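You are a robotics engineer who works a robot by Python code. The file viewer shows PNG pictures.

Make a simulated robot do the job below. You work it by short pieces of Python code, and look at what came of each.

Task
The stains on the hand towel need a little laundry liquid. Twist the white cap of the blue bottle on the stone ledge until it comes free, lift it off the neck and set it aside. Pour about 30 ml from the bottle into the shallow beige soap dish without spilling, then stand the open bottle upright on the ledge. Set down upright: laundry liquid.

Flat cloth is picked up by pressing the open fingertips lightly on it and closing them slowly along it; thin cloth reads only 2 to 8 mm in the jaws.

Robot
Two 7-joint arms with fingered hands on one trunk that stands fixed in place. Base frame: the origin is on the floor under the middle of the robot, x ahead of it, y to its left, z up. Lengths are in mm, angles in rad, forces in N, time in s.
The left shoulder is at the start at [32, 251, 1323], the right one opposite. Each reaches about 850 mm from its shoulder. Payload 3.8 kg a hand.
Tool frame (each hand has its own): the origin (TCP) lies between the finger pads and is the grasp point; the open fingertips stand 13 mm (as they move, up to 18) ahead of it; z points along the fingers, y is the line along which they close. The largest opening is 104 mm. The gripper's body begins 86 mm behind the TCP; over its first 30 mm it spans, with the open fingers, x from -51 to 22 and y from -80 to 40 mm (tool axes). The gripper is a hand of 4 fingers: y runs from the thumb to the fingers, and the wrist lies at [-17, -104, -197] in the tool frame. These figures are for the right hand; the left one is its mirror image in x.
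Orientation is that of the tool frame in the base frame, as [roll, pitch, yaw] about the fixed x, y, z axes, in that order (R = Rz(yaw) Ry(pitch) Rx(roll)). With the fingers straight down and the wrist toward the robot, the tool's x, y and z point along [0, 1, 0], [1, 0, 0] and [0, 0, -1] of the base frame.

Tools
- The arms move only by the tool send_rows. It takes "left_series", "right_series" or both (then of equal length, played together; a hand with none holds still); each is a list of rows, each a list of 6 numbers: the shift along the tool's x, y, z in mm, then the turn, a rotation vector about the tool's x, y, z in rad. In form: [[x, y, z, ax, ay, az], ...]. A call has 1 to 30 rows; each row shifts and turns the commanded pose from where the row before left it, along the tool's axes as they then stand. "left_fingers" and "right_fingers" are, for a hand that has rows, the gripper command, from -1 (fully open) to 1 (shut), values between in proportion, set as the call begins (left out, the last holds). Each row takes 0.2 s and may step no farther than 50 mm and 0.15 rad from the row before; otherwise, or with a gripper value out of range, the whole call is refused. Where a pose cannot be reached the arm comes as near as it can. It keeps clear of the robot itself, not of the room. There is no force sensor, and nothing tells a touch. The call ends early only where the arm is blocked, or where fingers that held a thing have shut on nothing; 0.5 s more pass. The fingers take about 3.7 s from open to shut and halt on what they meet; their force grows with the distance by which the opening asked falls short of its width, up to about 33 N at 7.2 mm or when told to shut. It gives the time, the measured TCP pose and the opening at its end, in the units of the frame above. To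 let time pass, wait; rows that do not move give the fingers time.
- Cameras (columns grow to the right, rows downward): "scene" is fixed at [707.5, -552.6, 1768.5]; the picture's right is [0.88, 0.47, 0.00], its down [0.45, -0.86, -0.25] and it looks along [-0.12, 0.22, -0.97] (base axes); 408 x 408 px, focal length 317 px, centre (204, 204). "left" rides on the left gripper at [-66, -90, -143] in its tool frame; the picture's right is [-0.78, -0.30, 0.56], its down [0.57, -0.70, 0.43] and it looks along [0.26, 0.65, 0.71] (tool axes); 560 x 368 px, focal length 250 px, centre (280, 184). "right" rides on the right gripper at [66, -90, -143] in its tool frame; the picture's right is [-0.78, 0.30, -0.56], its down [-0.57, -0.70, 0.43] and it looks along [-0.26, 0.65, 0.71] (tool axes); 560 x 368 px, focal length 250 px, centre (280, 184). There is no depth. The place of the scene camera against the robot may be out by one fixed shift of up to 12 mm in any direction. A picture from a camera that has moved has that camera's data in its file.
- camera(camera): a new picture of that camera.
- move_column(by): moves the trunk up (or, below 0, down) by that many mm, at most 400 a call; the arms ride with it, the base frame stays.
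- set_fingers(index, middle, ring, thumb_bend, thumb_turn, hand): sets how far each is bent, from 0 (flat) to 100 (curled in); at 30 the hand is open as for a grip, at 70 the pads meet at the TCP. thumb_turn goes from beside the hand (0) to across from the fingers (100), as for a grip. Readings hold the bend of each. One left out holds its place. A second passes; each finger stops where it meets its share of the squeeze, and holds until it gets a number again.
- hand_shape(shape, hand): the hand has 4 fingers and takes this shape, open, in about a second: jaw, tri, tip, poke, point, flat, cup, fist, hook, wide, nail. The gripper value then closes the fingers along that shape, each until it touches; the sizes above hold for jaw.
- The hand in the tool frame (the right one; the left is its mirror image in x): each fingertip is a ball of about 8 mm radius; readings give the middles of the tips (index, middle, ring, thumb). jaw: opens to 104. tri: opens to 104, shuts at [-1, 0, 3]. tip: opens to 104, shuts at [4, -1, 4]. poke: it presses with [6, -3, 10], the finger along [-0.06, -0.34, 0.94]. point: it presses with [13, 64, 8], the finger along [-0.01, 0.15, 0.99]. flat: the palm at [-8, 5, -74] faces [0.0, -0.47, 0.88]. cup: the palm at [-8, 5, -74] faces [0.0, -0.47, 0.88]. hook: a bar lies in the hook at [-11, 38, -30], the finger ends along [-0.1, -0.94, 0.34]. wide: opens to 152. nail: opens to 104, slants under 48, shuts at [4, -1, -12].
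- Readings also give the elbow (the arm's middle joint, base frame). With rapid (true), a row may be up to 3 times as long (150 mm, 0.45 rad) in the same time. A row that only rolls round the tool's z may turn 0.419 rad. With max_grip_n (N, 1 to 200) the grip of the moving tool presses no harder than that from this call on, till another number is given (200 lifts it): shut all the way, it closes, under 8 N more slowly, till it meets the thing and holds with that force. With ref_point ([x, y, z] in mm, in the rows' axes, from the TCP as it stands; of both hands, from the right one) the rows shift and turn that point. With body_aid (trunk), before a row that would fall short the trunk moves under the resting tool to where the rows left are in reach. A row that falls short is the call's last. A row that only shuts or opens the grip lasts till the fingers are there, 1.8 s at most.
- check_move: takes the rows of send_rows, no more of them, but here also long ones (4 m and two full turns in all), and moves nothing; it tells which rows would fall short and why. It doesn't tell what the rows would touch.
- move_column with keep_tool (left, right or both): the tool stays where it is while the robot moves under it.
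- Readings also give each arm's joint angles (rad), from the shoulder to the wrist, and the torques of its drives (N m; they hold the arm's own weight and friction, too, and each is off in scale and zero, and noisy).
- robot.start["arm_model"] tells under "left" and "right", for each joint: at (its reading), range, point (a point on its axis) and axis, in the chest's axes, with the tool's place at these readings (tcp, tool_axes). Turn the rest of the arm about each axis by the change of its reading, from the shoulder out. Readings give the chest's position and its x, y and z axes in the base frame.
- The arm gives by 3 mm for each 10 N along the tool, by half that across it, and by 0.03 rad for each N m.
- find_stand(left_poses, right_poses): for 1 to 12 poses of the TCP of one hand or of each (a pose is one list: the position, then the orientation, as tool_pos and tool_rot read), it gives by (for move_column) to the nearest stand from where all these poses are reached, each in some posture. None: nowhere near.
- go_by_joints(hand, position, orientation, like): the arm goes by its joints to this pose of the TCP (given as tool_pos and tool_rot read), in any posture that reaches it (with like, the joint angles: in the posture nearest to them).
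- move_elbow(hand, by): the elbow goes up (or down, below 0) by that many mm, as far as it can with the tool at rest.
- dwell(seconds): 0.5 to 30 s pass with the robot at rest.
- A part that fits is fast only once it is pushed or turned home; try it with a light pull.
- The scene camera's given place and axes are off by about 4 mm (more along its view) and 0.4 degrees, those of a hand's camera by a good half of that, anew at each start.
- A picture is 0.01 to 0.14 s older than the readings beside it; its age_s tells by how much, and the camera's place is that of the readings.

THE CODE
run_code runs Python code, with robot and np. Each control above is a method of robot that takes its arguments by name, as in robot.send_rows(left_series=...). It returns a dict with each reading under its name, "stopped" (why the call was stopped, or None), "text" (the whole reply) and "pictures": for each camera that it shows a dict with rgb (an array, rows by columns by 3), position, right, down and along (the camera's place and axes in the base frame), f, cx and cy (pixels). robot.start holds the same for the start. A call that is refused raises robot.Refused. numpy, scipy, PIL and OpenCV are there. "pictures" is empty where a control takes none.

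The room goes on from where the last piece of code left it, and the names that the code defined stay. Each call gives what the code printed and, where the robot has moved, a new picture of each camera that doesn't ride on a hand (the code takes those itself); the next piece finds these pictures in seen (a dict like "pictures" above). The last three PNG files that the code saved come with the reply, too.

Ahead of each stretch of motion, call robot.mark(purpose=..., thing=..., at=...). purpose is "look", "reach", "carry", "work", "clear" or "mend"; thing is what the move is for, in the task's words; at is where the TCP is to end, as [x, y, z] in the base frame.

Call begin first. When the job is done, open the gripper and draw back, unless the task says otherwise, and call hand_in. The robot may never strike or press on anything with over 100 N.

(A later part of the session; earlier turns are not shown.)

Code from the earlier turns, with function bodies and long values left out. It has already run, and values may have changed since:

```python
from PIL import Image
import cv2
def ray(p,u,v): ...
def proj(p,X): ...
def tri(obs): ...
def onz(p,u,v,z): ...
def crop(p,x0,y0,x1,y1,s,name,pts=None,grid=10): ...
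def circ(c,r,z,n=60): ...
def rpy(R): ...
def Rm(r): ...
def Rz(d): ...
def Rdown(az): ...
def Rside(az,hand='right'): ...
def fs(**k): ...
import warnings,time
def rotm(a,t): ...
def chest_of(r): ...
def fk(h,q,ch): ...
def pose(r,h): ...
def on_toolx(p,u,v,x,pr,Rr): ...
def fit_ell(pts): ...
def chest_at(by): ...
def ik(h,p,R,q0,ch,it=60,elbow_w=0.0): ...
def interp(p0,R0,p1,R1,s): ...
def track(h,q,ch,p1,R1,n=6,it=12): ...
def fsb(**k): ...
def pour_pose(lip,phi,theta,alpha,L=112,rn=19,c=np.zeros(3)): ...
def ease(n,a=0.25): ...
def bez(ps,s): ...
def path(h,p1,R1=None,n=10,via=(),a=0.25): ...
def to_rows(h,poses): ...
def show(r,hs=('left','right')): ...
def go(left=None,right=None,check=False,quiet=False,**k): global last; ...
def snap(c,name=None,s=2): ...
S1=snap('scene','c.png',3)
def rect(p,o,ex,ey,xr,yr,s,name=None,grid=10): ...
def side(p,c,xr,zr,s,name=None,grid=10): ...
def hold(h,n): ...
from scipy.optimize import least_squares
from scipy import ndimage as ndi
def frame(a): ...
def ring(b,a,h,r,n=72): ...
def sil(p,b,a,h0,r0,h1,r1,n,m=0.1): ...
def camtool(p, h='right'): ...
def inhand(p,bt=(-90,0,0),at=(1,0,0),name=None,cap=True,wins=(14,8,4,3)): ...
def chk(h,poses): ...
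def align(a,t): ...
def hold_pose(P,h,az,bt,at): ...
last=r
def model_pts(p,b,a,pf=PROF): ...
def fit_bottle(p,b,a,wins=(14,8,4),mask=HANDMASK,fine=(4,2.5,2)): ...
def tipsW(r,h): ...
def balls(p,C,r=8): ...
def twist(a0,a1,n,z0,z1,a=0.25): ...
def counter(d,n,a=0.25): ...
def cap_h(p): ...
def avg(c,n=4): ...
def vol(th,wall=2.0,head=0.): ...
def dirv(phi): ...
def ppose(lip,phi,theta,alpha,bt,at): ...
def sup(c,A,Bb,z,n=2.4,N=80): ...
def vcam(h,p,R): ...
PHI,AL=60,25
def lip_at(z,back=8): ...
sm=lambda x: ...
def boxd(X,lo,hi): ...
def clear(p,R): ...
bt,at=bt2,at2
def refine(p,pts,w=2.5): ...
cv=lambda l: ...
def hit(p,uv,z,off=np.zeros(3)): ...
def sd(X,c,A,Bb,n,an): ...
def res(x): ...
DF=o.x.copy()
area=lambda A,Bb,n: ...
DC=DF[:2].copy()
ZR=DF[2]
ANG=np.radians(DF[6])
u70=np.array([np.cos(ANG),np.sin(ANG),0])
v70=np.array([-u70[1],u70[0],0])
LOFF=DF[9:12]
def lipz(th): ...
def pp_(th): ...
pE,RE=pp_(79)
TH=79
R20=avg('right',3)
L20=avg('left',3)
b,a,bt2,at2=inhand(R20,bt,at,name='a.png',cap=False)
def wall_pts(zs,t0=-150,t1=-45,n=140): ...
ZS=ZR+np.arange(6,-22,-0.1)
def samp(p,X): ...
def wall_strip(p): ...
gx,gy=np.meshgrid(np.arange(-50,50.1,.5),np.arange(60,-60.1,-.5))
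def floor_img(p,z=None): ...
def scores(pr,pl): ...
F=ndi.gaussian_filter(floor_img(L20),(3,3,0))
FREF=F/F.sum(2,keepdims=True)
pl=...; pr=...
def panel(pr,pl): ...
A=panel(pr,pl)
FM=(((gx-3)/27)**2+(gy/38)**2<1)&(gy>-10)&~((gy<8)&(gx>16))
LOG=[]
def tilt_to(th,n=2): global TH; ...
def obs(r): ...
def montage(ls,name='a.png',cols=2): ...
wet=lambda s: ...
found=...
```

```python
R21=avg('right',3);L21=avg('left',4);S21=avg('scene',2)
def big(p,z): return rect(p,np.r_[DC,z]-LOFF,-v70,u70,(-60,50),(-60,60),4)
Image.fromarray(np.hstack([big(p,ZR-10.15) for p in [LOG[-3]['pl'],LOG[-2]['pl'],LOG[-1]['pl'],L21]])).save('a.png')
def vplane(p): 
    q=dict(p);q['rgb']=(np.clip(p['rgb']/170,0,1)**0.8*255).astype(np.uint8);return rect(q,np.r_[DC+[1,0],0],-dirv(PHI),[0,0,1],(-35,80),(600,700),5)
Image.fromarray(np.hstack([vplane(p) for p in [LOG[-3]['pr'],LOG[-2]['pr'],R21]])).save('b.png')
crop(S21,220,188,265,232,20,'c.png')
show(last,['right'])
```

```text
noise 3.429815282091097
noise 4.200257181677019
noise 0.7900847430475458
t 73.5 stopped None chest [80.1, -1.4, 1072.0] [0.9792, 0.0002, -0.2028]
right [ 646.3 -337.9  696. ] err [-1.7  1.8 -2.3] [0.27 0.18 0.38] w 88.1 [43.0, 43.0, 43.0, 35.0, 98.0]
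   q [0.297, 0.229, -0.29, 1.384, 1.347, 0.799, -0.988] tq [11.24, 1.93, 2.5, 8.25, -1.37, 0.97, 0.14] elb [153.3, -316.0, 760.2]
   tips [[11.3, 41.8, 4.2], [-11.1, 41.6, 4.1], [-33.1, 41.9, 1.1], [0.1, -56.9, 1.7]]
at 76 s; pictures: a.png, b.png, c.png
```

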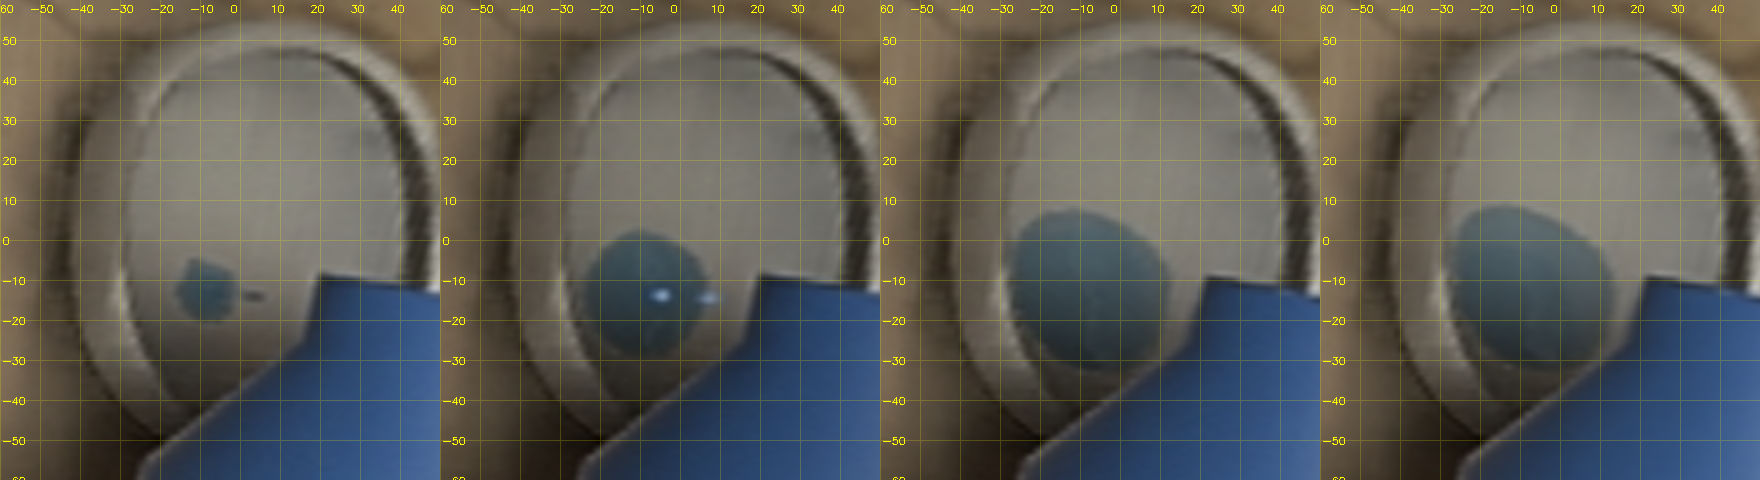

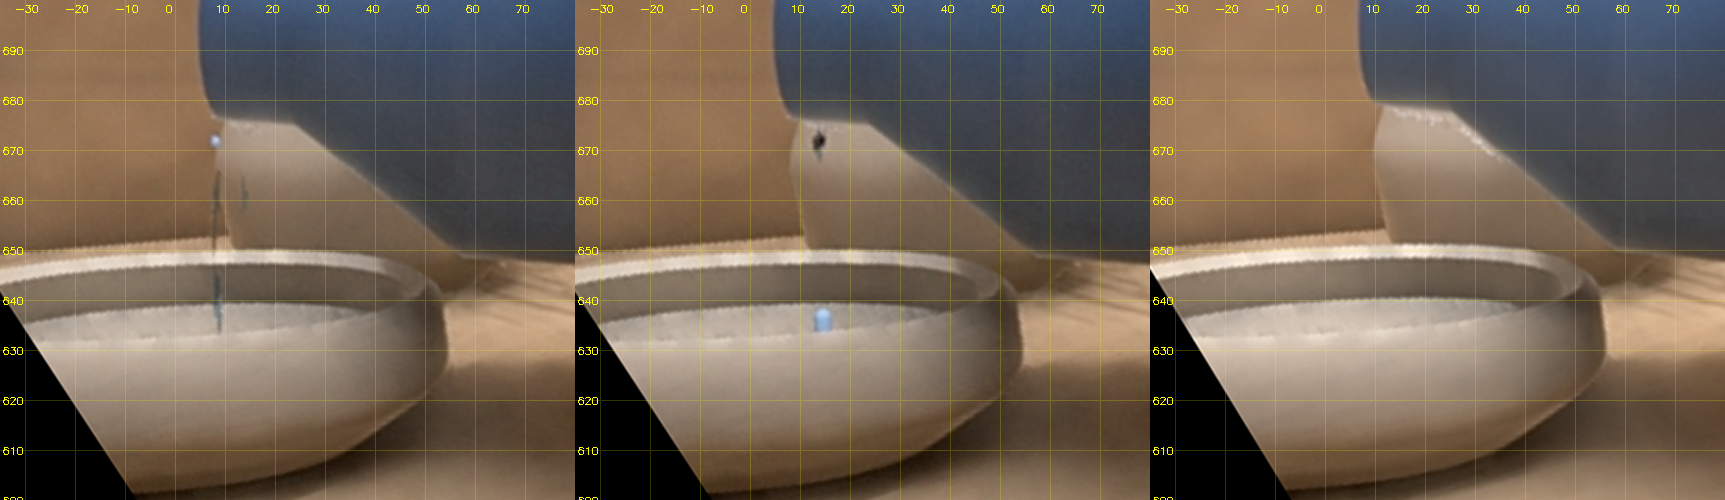

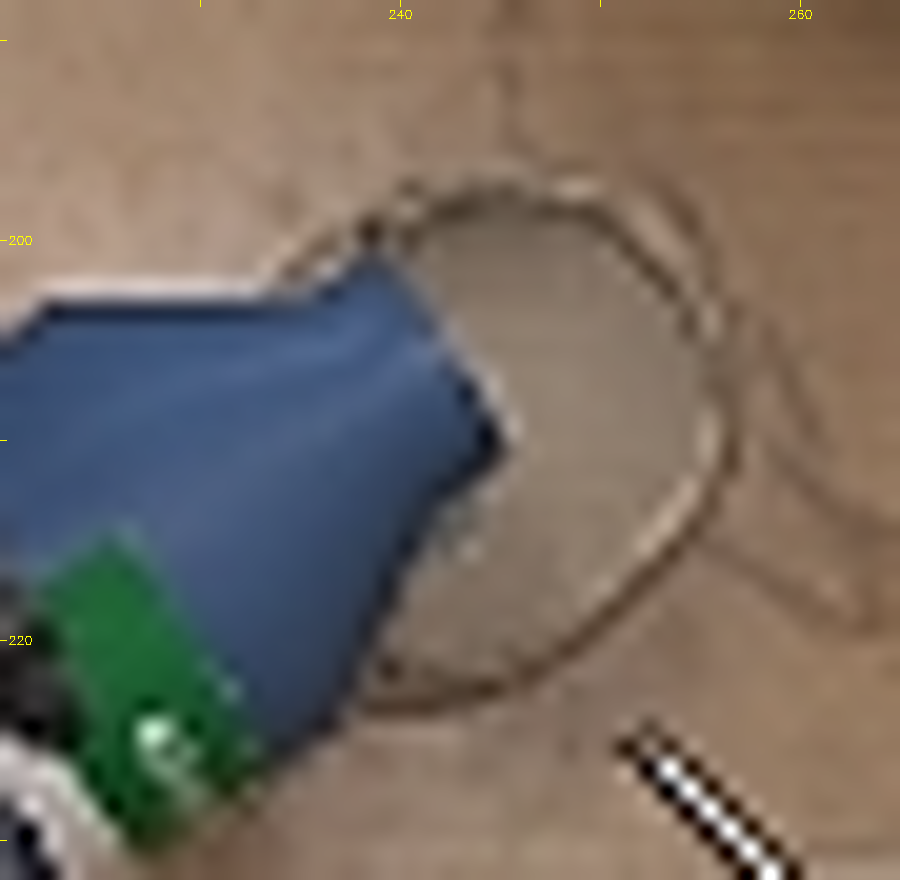

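```python
def lip_of(b,a,r=20.4):
    k=np.cross([0,0,1],a);return b+a*198-r*np.cross(a,k)/np.linalg.norm(k)
def dish_off(p):
    # shift of this right picture's camera that lays the dish's edges on the model
    q=dict(p);q['f32']=p.get('f32',p['rgb'].astype(float));off=np.zeros(3)
    for w in (4.5,2):
        X=wall_pts([ZR],-170,-58,22)[0];e1=refine(q,proj(p,X-off),w)
        X=wall_pts([ZR-10.15],-140,-58,16)[0];e2=refine(q,proj(p,X-off),w)
        f=lambda d:np.r_[sd(hit(p,e1,ZR,d),DC,*DF[3:6],ANG),sd(hit(p,e2,ZR-10.15,d),DC,DF[3]+1.31,DF[4]+1.31,DF[5],ANG),d*0.3]
        o=least_squares(f,off,loss='soft_l1');off=o.x
    return off,np.sqrt(np.mean(o.fun**2))
ims=[]
for pr,pl,pc in [(LOG[-3]['pr'],LOG[-3]['pl'],(-8.7,-12.5)),(LOG[-2]['pr'],LOG[-2]['pl'],(-8.3,-13.5))]:
    b,a,_,_=inhand(pr,bt,at);off,e=dish_off(pr);print(off,e)
    b=b+off;lip=lip_of(b,a);print('lip rel dish',(lip-np.r_[DC,ZR])@np.stack([-v70,u70,[0,0,1]],1))
    X=np.r_[DC,ZR-10.15]-LOFF-v70*pc[0]+u70*pc[1];o=pl['position'];d=X-o
    for z in [632,628,624,620,616]:
        Y=o+d*(z-LOFF[2]-o[2])/d[2]+LOFF;print(z,((Y-np.r_[DC,ZR])@np.stack([-v70,u70],1)).round(1))
    ims.append(crop(pl,440,85,530,160,10,'a.png',np.vstack([ring(b,a,198,21.4),ring(b,a,183,21.4),ring(b,a,148,43.8,200),sup(DC,DF[3],DF[4],ZR,N=200),np.r_[lip[:2],0]+np.outer(np.arange(612,680,10),[0,0,1])])-LOFF))
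Image.fromarray(np.hstack(ims)).save('a.png')
```

```text
base [ 601.8 -423.1  681.5] axis [0.4879 0.8691 0.0821] | tool: base [-98.4  -5.2  -2.1] axis [0.9978 0.0146 0.0639] at x=0 [ 0.  -3.7  4.2] 94 0.27
[-1.52931734  0.51570044  2.37216478] 0.43003624383195566
lip rel dish [-5.73674193 -8.88866084 37.43796572]
632 [ -8.6 -12.5]
628 [ -6.  -12.8]
624 [ -3.4 -13. ]
620 [ -0.8 -13.2]
616 [  1.8 -13.5]
base [ 601.8 -423.1  681.5] axis [0.4882 0.8689 0.0818] | tool: base [-98.4  -5.2  -2.1] axis [0.9978 0.0146 0.0644] at x=0 [ 0.  -3.7  4.2] 94 0.29
[-1.5517917   0.53745761  2.34466015] 0.41135213531510295
lip rel dish [-5.72434317 -8.83762731 37.38642426]
632 [ -8.2 -13.5]
628 [ -5.6 -13.8]
624 [ -3. -14.]
620 [ -0.4 -14.3]
616 [  2.2 -14.5]
at 76 s; pictures: a.png
```

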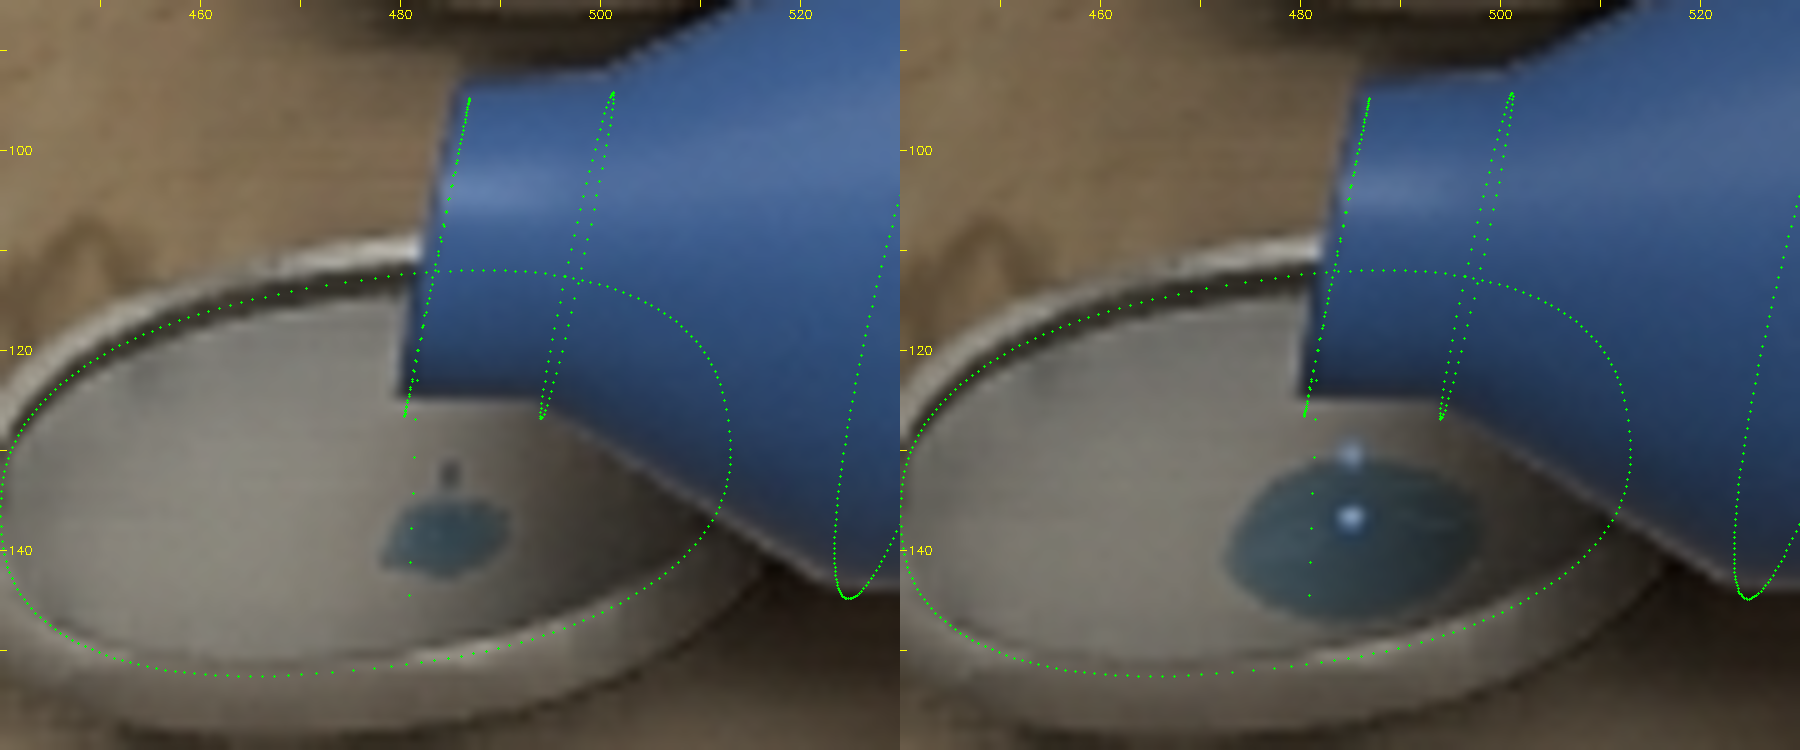

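```python
def lipz(th): return np.interp(th,[70.8,75,79,82,83.1,90],[721.5,707,695,687,684.8,683.5])
r=tilt_to(85.8,4);T0=r['t'];print(T0)
LOG2=[]
def obs3():
    o={}
    for c,k in [('right','pr'),('left','pl'),('scene','ps')]:
        rr=robot.camera(camera=c);o[k]=rr['pictures'][c]
    o['tl']=np.degrees(np.arccos((camtool(o['pr'])[1]@at)[2]));return o
def band(p):
    W=wall_strip(p);pf=np.median(W,axis=1);c=(pf[:,2]-pf[:,0])/pf.sum(1);return c
C0=band(R21)
for k in range(3):
    o=obs3();o['t']=r['t'];LOG2.append(o);c=band(o['pr'])-C0;i=np.where(c[30:]>0.03)[0];lv=(i[0]+10)/10 if len(i) else 99
    print(r['t'],round(o['tl'],2),'apparent level under rim',lv)
    if lv<10.3:
        r=tilt_to(83.5);print('tipped back');break
    if k<2:r=robot.dwell(seconds=0.5)
montage(LOG2)
```

```text
76.7
76.7 85.93 apparent level under rim 99
79.4 85.92 apparent level under rim 99
79.9 85.92 apparent level under rim 99
at 80 s; pictures: scene, a.png
```

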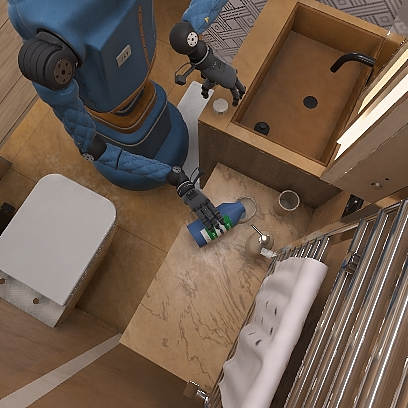

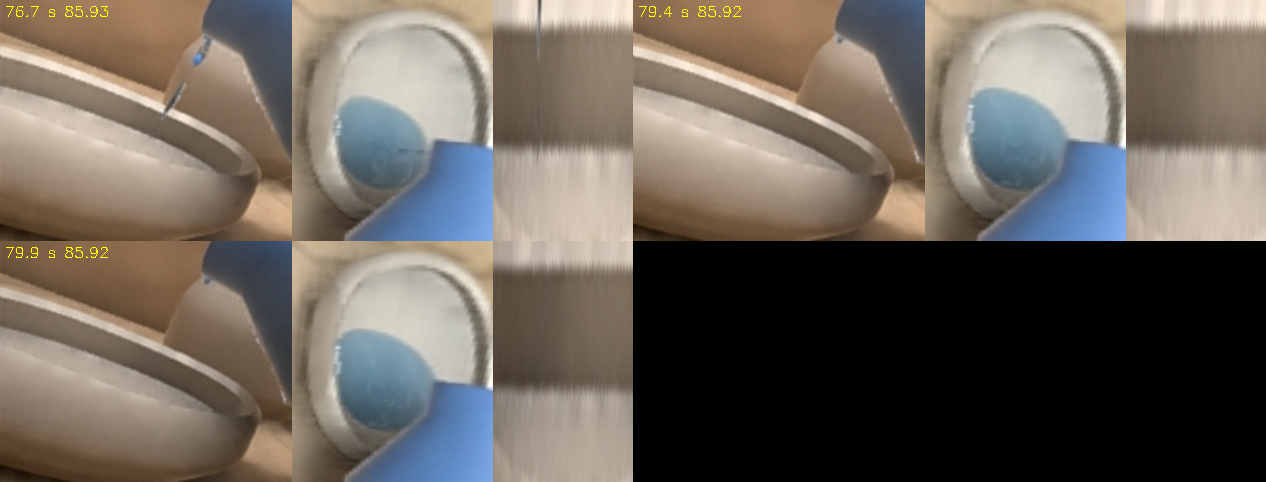

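```python
R22=avg('right',3);L22=avg('left',4);S22=avg('scene',2)
Image.fromarray(np.hstack([big(p,ZR-10.15) for p in [L21,LOG2[0]['pl'],LOG2[1]['pl'],L22]])).save('a.png')
Image.fromarray(np.hstack([vplane(p) for p in [LOG2[0]['pr'],LOG2[1]['pr'],R22]])).save('b.png')
q=dict(R22);q['rgb']=(np.clip(R22['f32']/170,0,1)**0.7*255).astype(np.uint8)
Image.fromarray(np.hstack([crop(S22,220,188,266,234,16,'c.png'),crop(q,0,0,560,368,2,'c.png',grid=0)])).save('c.png')
for p in [LOG[-4]['pr'],LOG[-3]['pr'],LOG[-2]['pr'],R21,LOG2[0]['pr'],LOG2[1]['pr'],R22]:
    b,a,_,_=inhand(p,bt,at);print(np.degrees(np.arccos(a[2])))
show(r,['right'])
```

```text
noise 4.087102096273292
noise 1.2388861930641821
noise 0.795088828014866
base [ 601.1 -424.3  680.9] axis [0.4883 0.8679 0.0905] | tool: base [-98.4  -5.2  -2.1] axis [0.9978 0.0151 0.0647] at x=0 [ 0.  -3.7  4.2] 94 0.3
84.80903048329712
base [ 601.8 -423.1  681.5] axis [0.4879 0.8691 0.0821] | tool: base [-98.4  -5.2  -2.1] axis [0.9978 0.0146 0.0639] at x=0 [ 0.  -3.7  4.2] 94 0.27
85.29125578930757
base [ 601.8 -423.1  681.5] axis [0.4882 0.8689 0.0818] | tool: base [-98.4  -5.2  -2.1] axis [0.9978 0.0146 0.0644] at x=0 [ 0.  -3.7  4.2] 94 0.29
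85.30642393833254
base [ 600.4 -424.4  678. ] axis [0.4854 0.8668 0.1141] | tool: base [-98.5  -5.1  -2. ] axis [0.9979 0.0144 0.0627] at x=0 [ 0.  -3.7  4.2] 93 0.27
83.44871007973897
base [ 601.2 -424.7  686.8] axis [0.4903 0.8692 0.0641] | tool: base [-98.2  -5.2  -2.4] axis [0.9977 0.0146 0.0665] at x=0 [ 0.  -3.8  4.2] 94 0.3
86.3265967197946
base [ 601.2 -424.8  686.8] axis [0.4903 0.8692 0.0643] | tool: base [-98.2  -5.2  -2.4] axis [0.9977 0.0147 0.0664] at x=0 [ 0.  -3.8  4.2] 94 0.3
86.31188257731549
base [ 601.3 -424.8  686.8] axis [0.4897 0.8695 0.0642] | tool: base [-98.2  -5.2  -2.3] axis [0.9977 0.0144 0.0658] at x=0 [ 0.  -3.8  4.1] 94 0.31
86.31787657931007
t 79.9 stopped None chest [80.0, -1.4, 1072.0] [0.9792, 0.0002, -0.2027]
right [ 646.  -338.3  700.8] err [-2.4  0.7 -1.8] [-0.12  0.02  0.24] w 88.2 [43.0, 43.0, 43.0, 35.0, 98.0]
   q [0.291, 0.229, -0.281, 1.407, 1.353, 0.777, -1.054] tq [10.84, 1.61, 2.54, 8.28, -1.38, 0.99, 0.18] elb [151.5, -315.3, 756.2]
   tips [[11.3, 41.8, 4.2], [-11.1, 41.6, 4.1], [-33.1, 41.9, 1.1], [0.1, -56.9, 1.7]]
at 80 s; pictures: a.png, b.png, c.png
```

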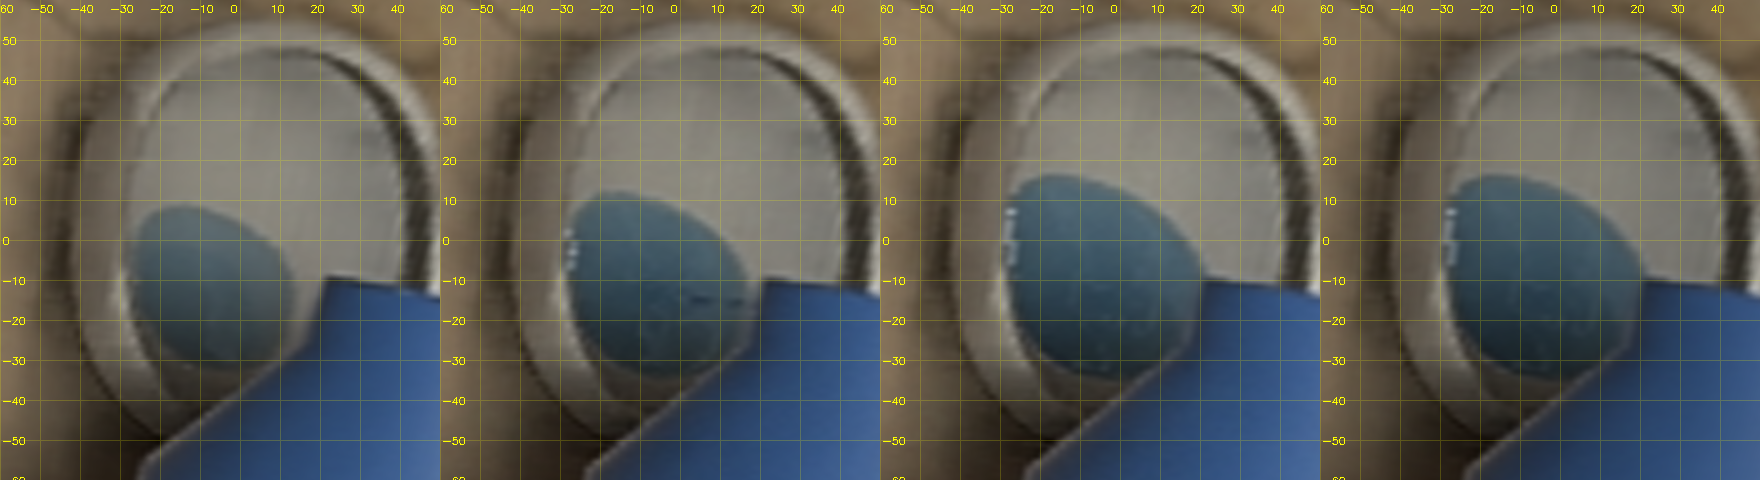

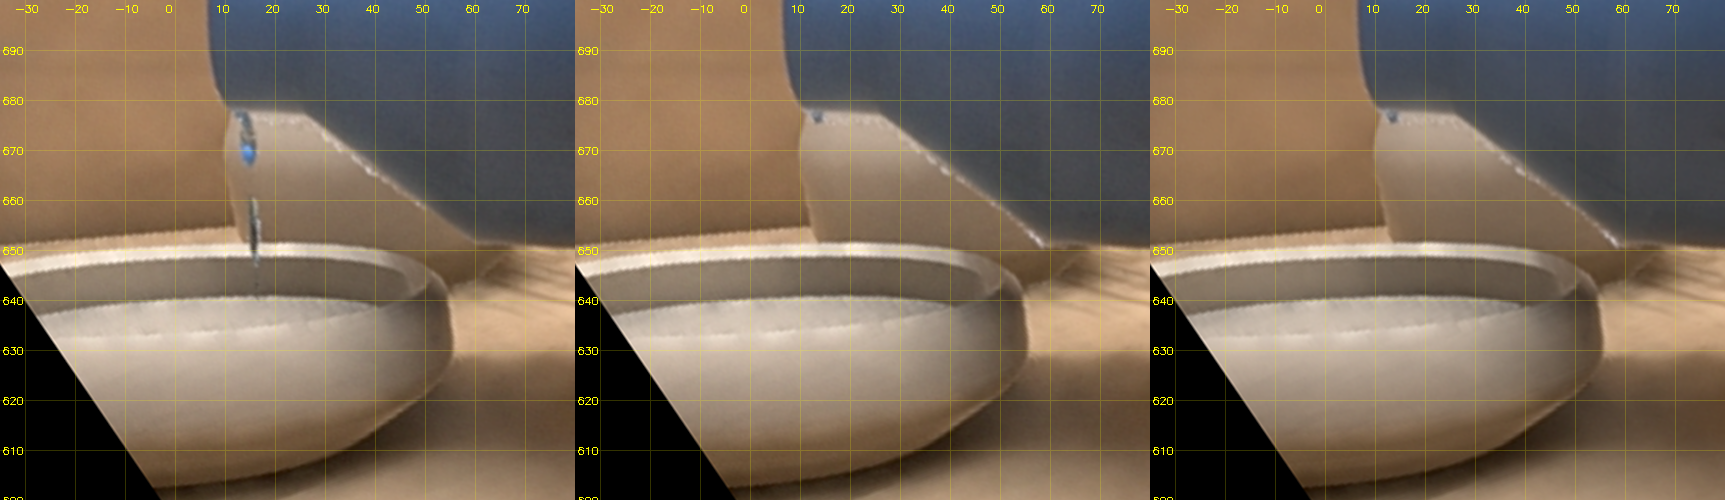

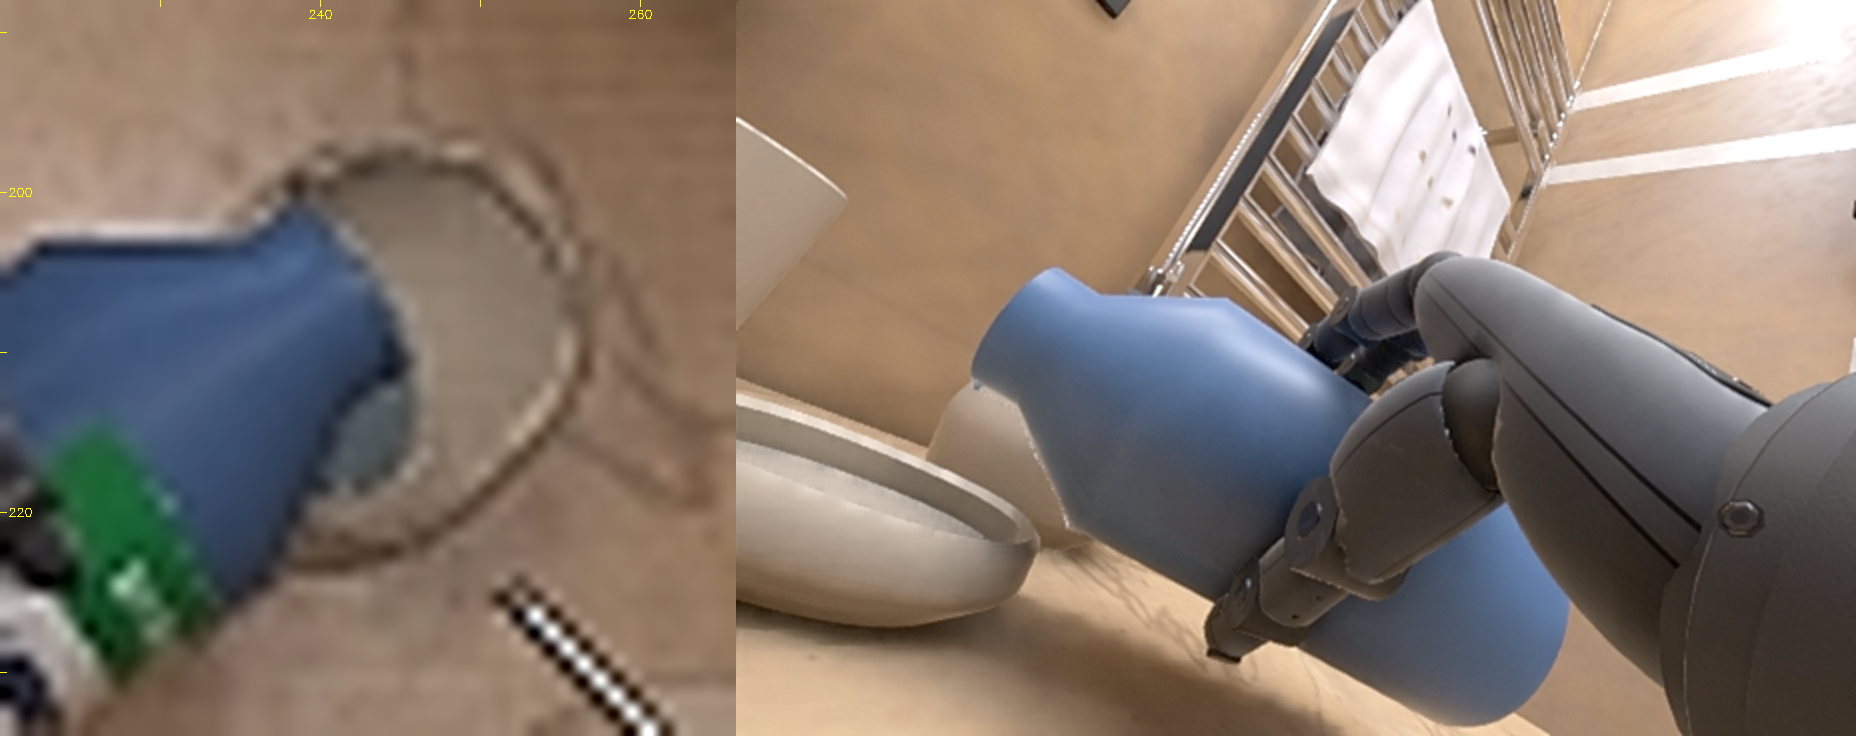

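```python
lin=lambda x:(np.clip(x,1,255)/255)**2.2
DRY=np.mean([floor_img(l['pl']) for l in LOG[-6:-3]],0)
REFM=(gy>24)&(gy<38)&(np.abs(gx-5)<15)
def od(p):
    T=np.log(lin(ndi.gaussian_filter(DRY,(2,2,0)))/lin(ndi.gaussian_filter(floor_img(p),(2,2,0))));return T-np.median(T[REFM],0)
ims=[]
for p in [LOG[-3]['pl'],LOG[-2]['pl'],LOG[-1]['pl'],L21,LOG2[0]['pl'],LOG2[1]['pl'],L22]:
    T=od(p);d=T[...,0]-T[...,2];fi=floor_img(p);m=(d>0.2)&(gx<21)&(gx>-30)&(gy>-38)&(fi[...,2]<1.35*fi[...,1])
    print('area',m.sum()/4,'int',(d*m).sum()/4,'centre',T[130:146,76:92].mean((0,1)).round(2),'profile',d[70:200:8,84].round(2))
    ims.append(cv2.applyColorMap((np.clip(d/1.8,0,1)*255).astype(np.uint8),cv2.COLORMAP_JET)[...,::-1])
Image.fromarray(np.hstack(ims)).save('a.png')
crop(L22,430,100,525,162,14,'b.png')
Image.fromarray(np.hstack([rect(p,np.r_[DC,z],-v70,u70,(-55,55),(-70,60),5) for p,z in [(S1,ZR),(S22,ZR),(S22,623)]])).save('c.png')
```

```text
area 250.75 int 146.49597 centre [0.98 0.56 0.26] profile [-0.02 -0.   -0.01 -0.    0.    0.01 -0.02  0.05  0.56  1.09  1.14  0.64  0.08  0.02  0.04 -0.    0.04]
area 888.75 int 728.76624 centre [1.34 0.65 0.16] profile [-0.   -0.02 -0.01 -0.01  0.    0.04  0.48  0.98  1.1   1.35  1.57  1.16  1.07  0.74  0.12  0.03  0.05]
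area 1373.75 int 1066.0386 centre [1.18 0.6  0.2 ] profile [-0.01  0.    0.02 -0.    0.09  0.54  0.85  0.96  0.98  1.01  1.01  1.03  1.    1.03  0.8   0.11 -0.01]
area 1383.25 int 964.38477 centre [1.11 0.56 0.19] profile [-0.01  0.01 -0.   -0.    0.11  0.54  0.68  0.8   0.92  0.94  0.96  0.94  0.95  0.92  0.52  0.03 -0.02]
area 1771.0 int 1757.8074 centre [1.69 0.85 0.3 ] profile [ 0.02  0.01 -0.01  0.04  0.57  1.01  1.11  1.23  1.34  1.48  1.57  1.38  1.31  1.23  1.05  0.27 -0.02]
area 2113.25 int 2306.421 centre [1.73 0.84 0.28] profile [0.01 0.   0.1  0.72 1.06 1.18 1.25 1.34 1.42 1.49 1.58 1.56 1.56 1.41 1.25 0.31 0.01]
area 2115.25 int 2343.8708 centre [1.74 0.85 0.27] profile [-0.   -0.01  0.1   0.73  1.07  1.18  1.24  1.36  1.44  1.51  1.62  1.58  1.55  1.5   1.3   0.36 -0.01]
at 80 s; pictures: a.png, b.png, c.png
```

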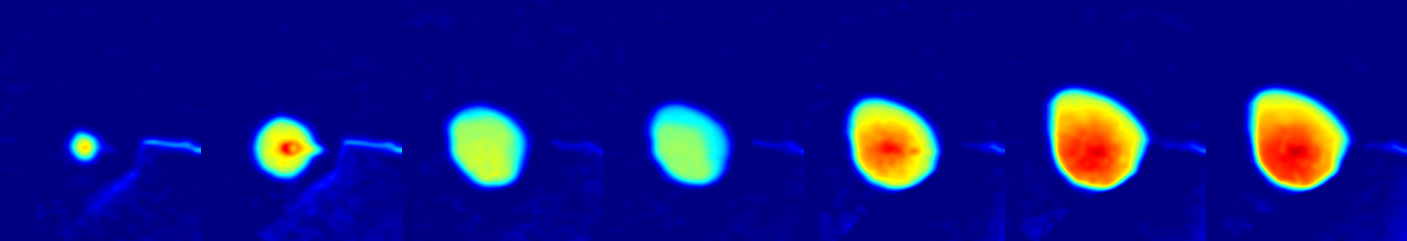

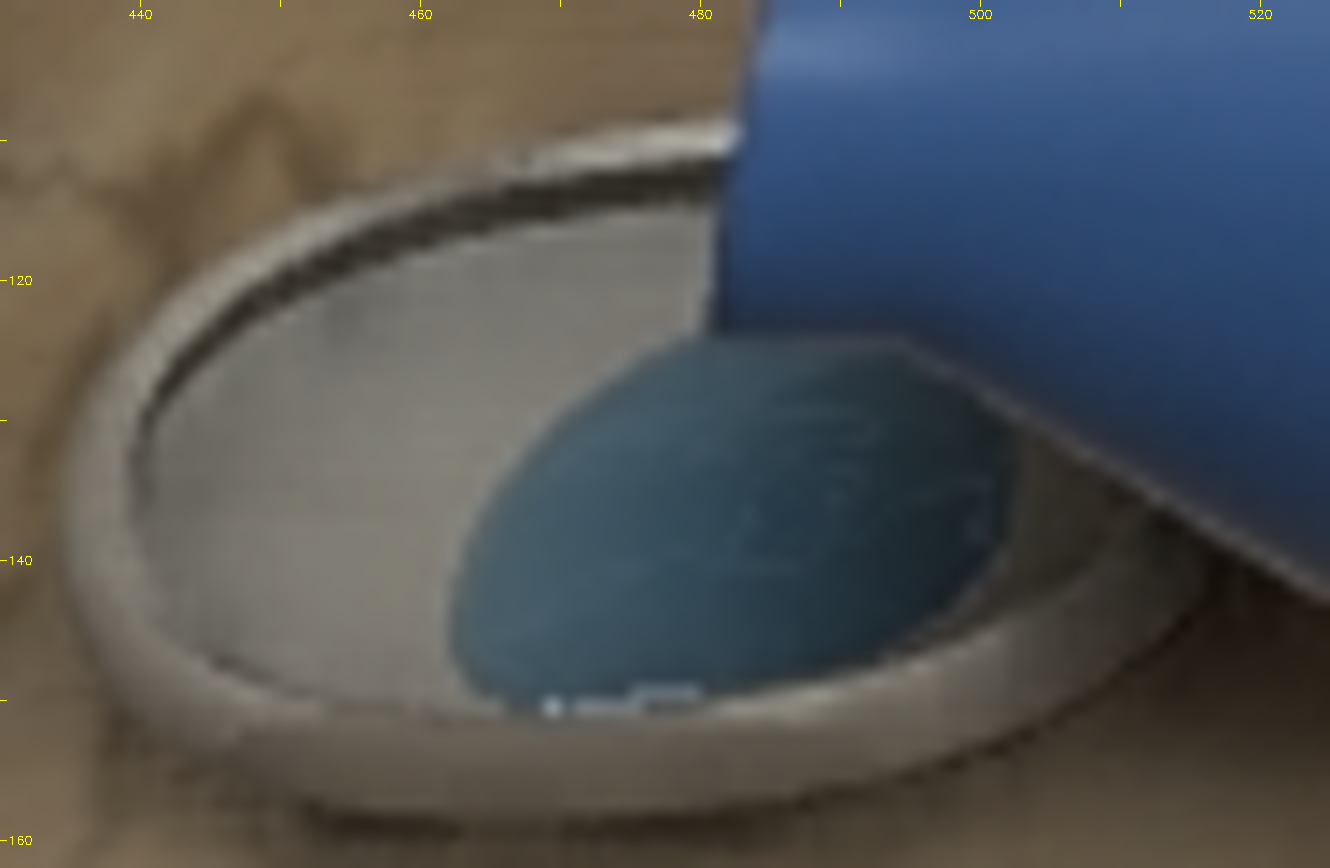

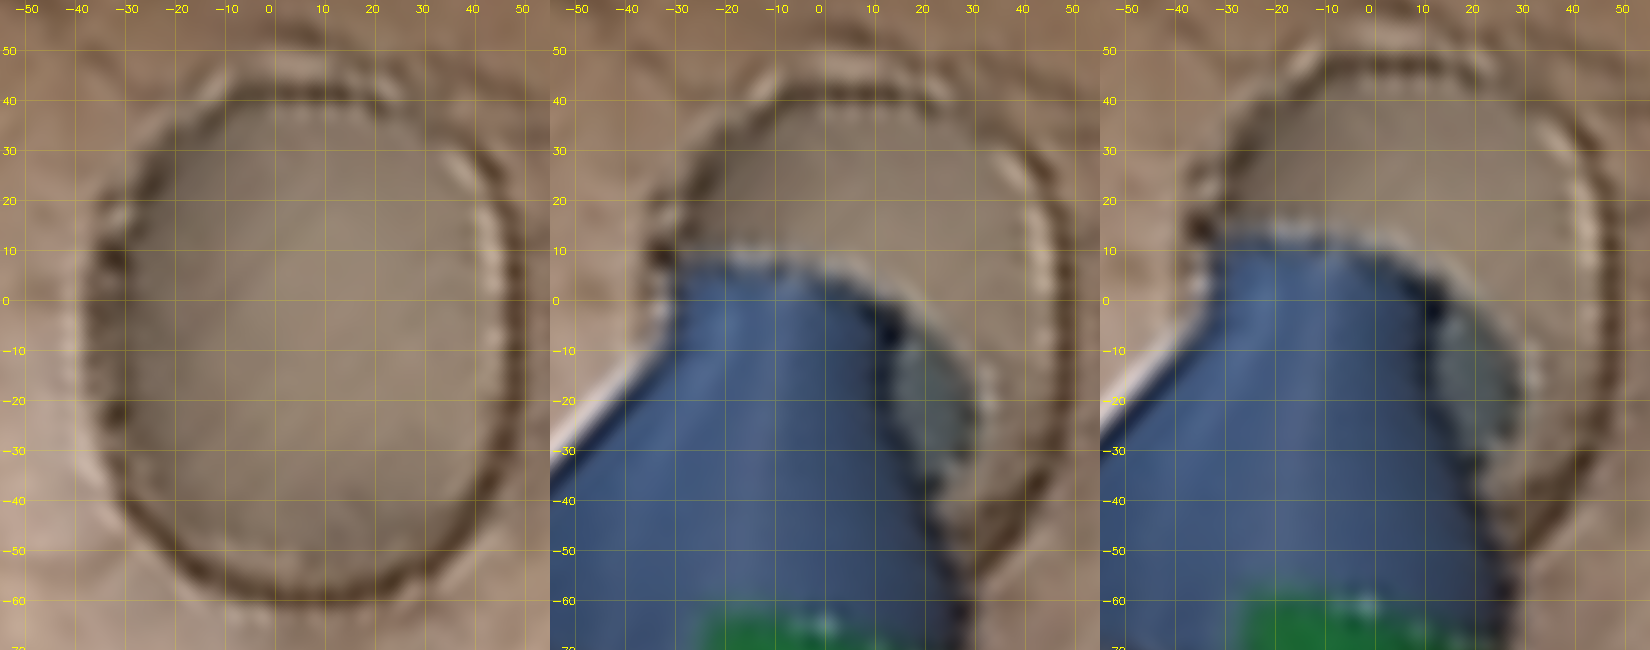

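```python
def odstat(p):
    T=od(p);d=T[...,0]-T[...,2];fi=floor_img(p);m=(d>0.2)&(gx<42)&(gx>-30)&(gy>-42)&~BOT
    return round(m.sum()/4),round((d*m).sum()/4),T[130:146,76:92].mean((0,1)).round(2),d[50:200:12,84].round(2)
fi=floor_img(LOG[-4]['pl']);BOT=ndi.binary_dilation(fi[...,2]>1.15*fi[...,0],iterations=4)
print(odstat(LOG2[1]['pl']),odstat(LOG2[2]['pl']),odstat(L22),sep='\n')
for k in range(2):
    r=robot.dwell(seconds=1.0);o=obs3();o['t']=r['t'];LOG2.append(o);print(r['t'],o['tl'],odstat(o['pl']))
montage(LOG2[-4:])
```

```text
(2035, 2263, array([1.73, 0.84, 0.28], dtype=float32), array([-0.01,  0.  ,  0.  ,  0.1 ,  0.97,  1.18,  1.29,  1.42,  1.54,  1.56,  1.51,  1.25,  0.09], dtype=float32))
(2036, 2283, array([1.73, 0.84, 0.28], dtype=float32), array([-0.01,  0.02,  0.01,  0.1 ,  0.96,  1.2 ,  1.29,  1.43,  1.57,  1.55,  1.56,  1.28,  0.11], dtype=float32))
(2036, 2299, array([1.74, 0.85, 0.27], dtype=float32), array([-0.01, -0.01, -0.01,  0.1 ,  0.98,  1.18,  1.29,  1.44,  1.59,  1.58,  1.53,  1.3 ,  0.09], dtype=float32))
80.9 85.92107880354322 (2036, 2261, array([1.72, 0.85, 0.27], dtype=float32), array([-0.  ,  0.  ,  0.01,  0.1 ,  0.95,  1.18,  1.28,  1.43,  1.55,  1.59,  1.53,  1.24,  0.06], dtype=float32))
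81.9 85.92107880354322 (2034, 2311, array([1.75, 0.85, 0.27], dtype=float32), array([-0.  ,  0.01,  0.01,  0.1 ,  0.99,  1.2 ,  1.31,  1.43,  1.59,  1.59,  1.56,  1.28,  0.03], dtype=float32))
at 82 s; pictures: scene, a.png
```

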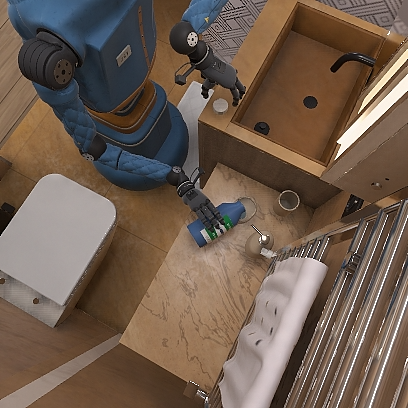

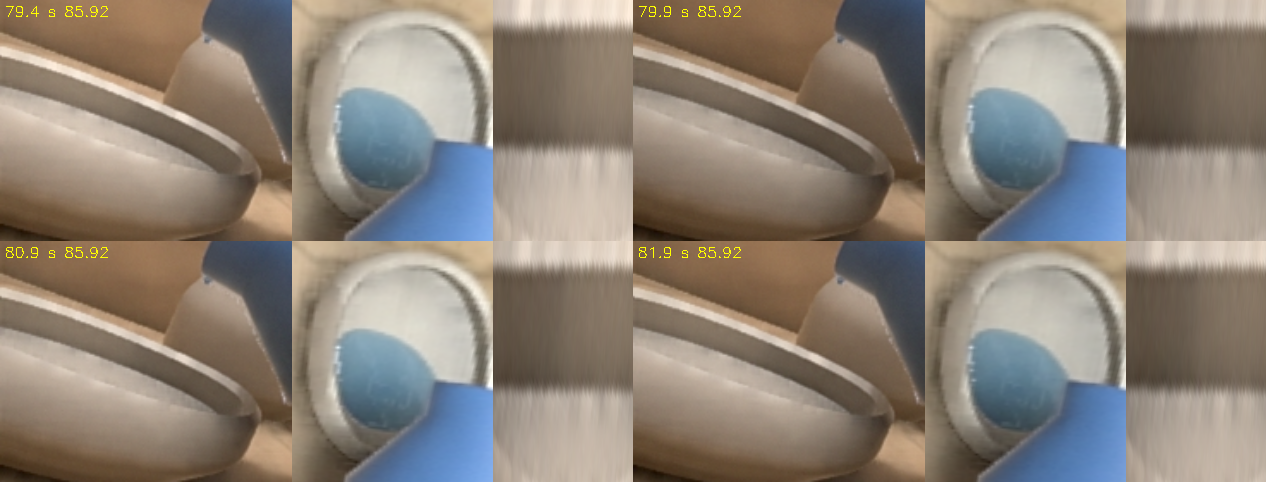

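```python
def band(p):
    W=wall_strip(p)[:,55:];pf=np.median(W,axis=1);return ndi.gaussian_filter1d((pf[:,2]-pf[:,0])/pf.sum(1),2)
C0=band(R22)
def level(p):
    c=band(p)-C0;i=np.where(c[30:]>max(0.025,0.4*c[30:].max()))[0];return (i[0]+10)/10 if len(i) else 99
LOG3=[]
try:
    r=tilt_to(86.2,3);T0=r['t']
    for k in range(9):
        o={'t':r['t'],'pr':snap('right')};o['lv']=level(o['pr']);o['tl']=np.degrees(np.arccos((camtool(o['pr'])[1]@at)[2]))
        if o['lv']<=13.8:
            o['pl']=LOG3[-1]['pl'] if LOG3 else L22;LOG3.append(o);print(o['t'],o['tl'],o['lv']);break
        o['pl']=snap('left');s=odstat(o['pl']);LOG3.append(o);print(o['t'],round(o['tl'],2),o['lv'],s)
        if s[1]>7800 or r['t']-T0>9 or r['stopped']:break
        r=tilt_to(TH+0.12,1)
finally:
    TH_ON=TH;r=tilt_to(83.2,2)
o=obs3();o['t']=r['t'];o['lv']=level(o['pr']);LOG3.append(o);print(o['t'],o['tl'],o['lv'],odstat(o['pl']))
montage(LOG3)
```

```text
82.6 86.2 99 (2569, 3170, array([1.95, 0.93, 0.29], dtype=float32), array([-0.01, -0.01,  0.18,  1.04,  1.2 ,  1.37,  1.5 ,  1.6 ,  1.76,  1.71,  1.63,  1.53,  0.3 ], dtype=float32))
84.9 86.47 16.7 (2660, 1704, array([0.98, 0.41, 0.1 ], dtype=float32), array([-0.4 ,  0.26,  0.41,  0.49,  0.53,  0.62,  0.67,  0.83,  0.94,  0.94,  0.92,  0.93, -0.61], dtype=float32))
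86.9 86.46 15.8 (1208, 352, array([ 0.25,  0.09, -0.01], dtype=float32), array([-0.38,  0.02,  0.04,  0.02,  0.12,  0.17,  0.3 ,  0.23,  0.25,  0.32,  0.25,  0.17, -1.2 ], dtype=float32))
88.9 86.47 14.8 (1215, 345, array([ 0.2 ,  0.08, -0.04], dtype=float32), array([-0.37,  0.03,  0.1 ,  0.09,  0.15,  0.3 ,  0.27,  0.26,  0.35,  0.24,  0.26,  0.14, -0.87], dtype=float32))
89.4 86.93 14.3 (1437, 394, array([0.43, 0.21, 0.08], dtype=float32), array([-0.15,  0.04,  0.2 ,  0.16,  0.3 ,  0.17,  0.17,  0.37,  0.28,  0.26,  0.15,  0.08, -0.72], dtype=float32))
91.3 86.9294085911602 12.7
92.8 83.55920927610948 12.6 (414, 97, array([0.06, 0.03, 0.01], dtype=float32), array([-0.06, -0.08,  0.15,  0.14,  0.1 ,  0.07,  0.09,  0.13,  0.05, -0.04, -0.12, -0.36, -1.06], dtype=float32))
at 95 s; pictures: scene, a.png
```

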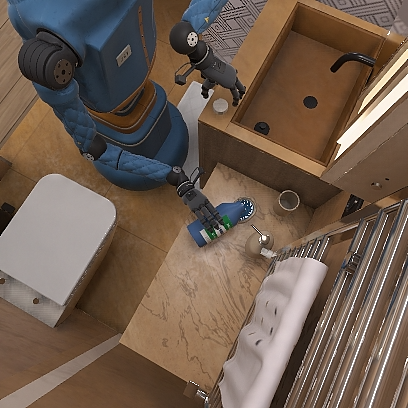

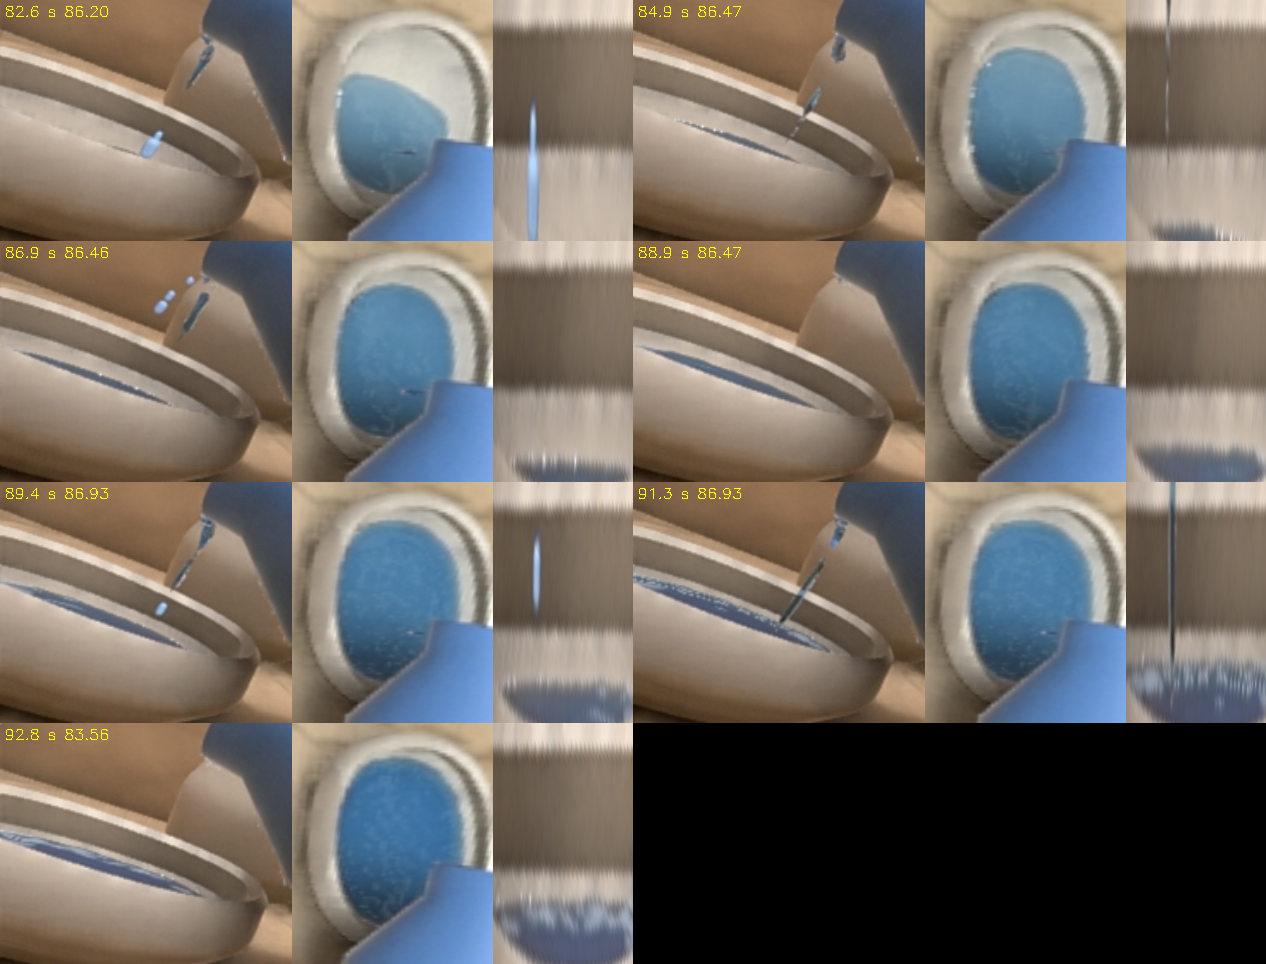

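```python
R23=avg('right',3);L23=avg('left',4);S23=avg('scene',2)
print(level(R23))
Image.fromarray(np.hstack([big(p,ZR-10.15) for p in [LOG3[0]['pl'],LOG3[1]['pl'],LOG3[3]['pl'],L23]])).save('a.png')
q=dict(R23);q['rgb']=(np.clip(R23['f32']/170,0,1)**0.8*255).astype(np.uint8);crop(q,0,170,280,368,6,'b.png')
Image.fromarray(np.hstack([rect(S23,np.r_[DC,ZR],-v70,u70,(-55,55),(-70,60),5),crop(L23,425,100,525,165,10,'c.png')])).save('c.png')
REFM=(gx<-42)&(gy>35)
for p in [L21,L22]+[o['pl'] for o in LOG3]+[L23]:
    T=od(p);print([T[y-12:y+12,72:108].mean((0,1)).round(2) for y in (80,110,140)])
```

```text
noise 3.0155991200828156
noise 4.004714997412008
noise 0.7947404043316673
12.5
[array([-0., -0.,  0.], dtype=float32), array([0.47, 0.27, 0.12], dtype=float32), array([1.08, 0.56, 0.2 ], dtype=float32)]
[array([0.06, 0.03, 0.  ], dtype=float32), array([1.37, 0.71, 0.25], dtype=float32), array([1.77, 0.87, 0.29], dtype=float32)]
[array([0.66, 0.36, 0.14], dtype=float32), array([1.63, 0.83, 0.29], dtype=float32), array([1.98, 0.96, 0.31], dtype=float32)]
[array([1.75, 0.88, 0.3 ], dtype=float32), array([1.98, 0.99, 0.32], dtype=float32), array([2.27, 1.1 , 0.35], dtype=float32)]
[array([2.28, 1.11, 0.35], dtype=float32), array([2.48, 1.21, 0.41], dtype=float32), array([2.53, 1.21, 0.37], dtype=float32)]
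[array([2.48, 1.2 , 0.39], dtype=float32), array([2.65, 1.29, 0.42], dtype=float32), array([2.67, 1.28, 0.4 ], dtype=float32)]
[array([2.7 , 1.32, 0.44], dtype=float32), array([2.79, 1.38, 0.48], dtype=float32), array([2.88, 1.4 , 0.48], dtype=float32)]
[array([2.7 , 1.32, 0.44], dtype=float32), array([2.79, 1.38, 0.48], dtype=float32), array([2.88, 1.4 , 0.48], dtype=float32)]
[array([3.24, 1.59, 0.5 ], dtype=float32), array([3.24, 1.58, 0.5 ], dtype=float32), array([3.16, 1.55, 0.48], dtype=float32)]
[array([3.26, 1.58, 0.5 ], dtype=float32), array([3.29, 1.6 , 0.51], dtype=float32), array([3.19, 1.55, 0.49], dtype=float32)]
at 95 s; pictures: a.png, b.png, c.png
```

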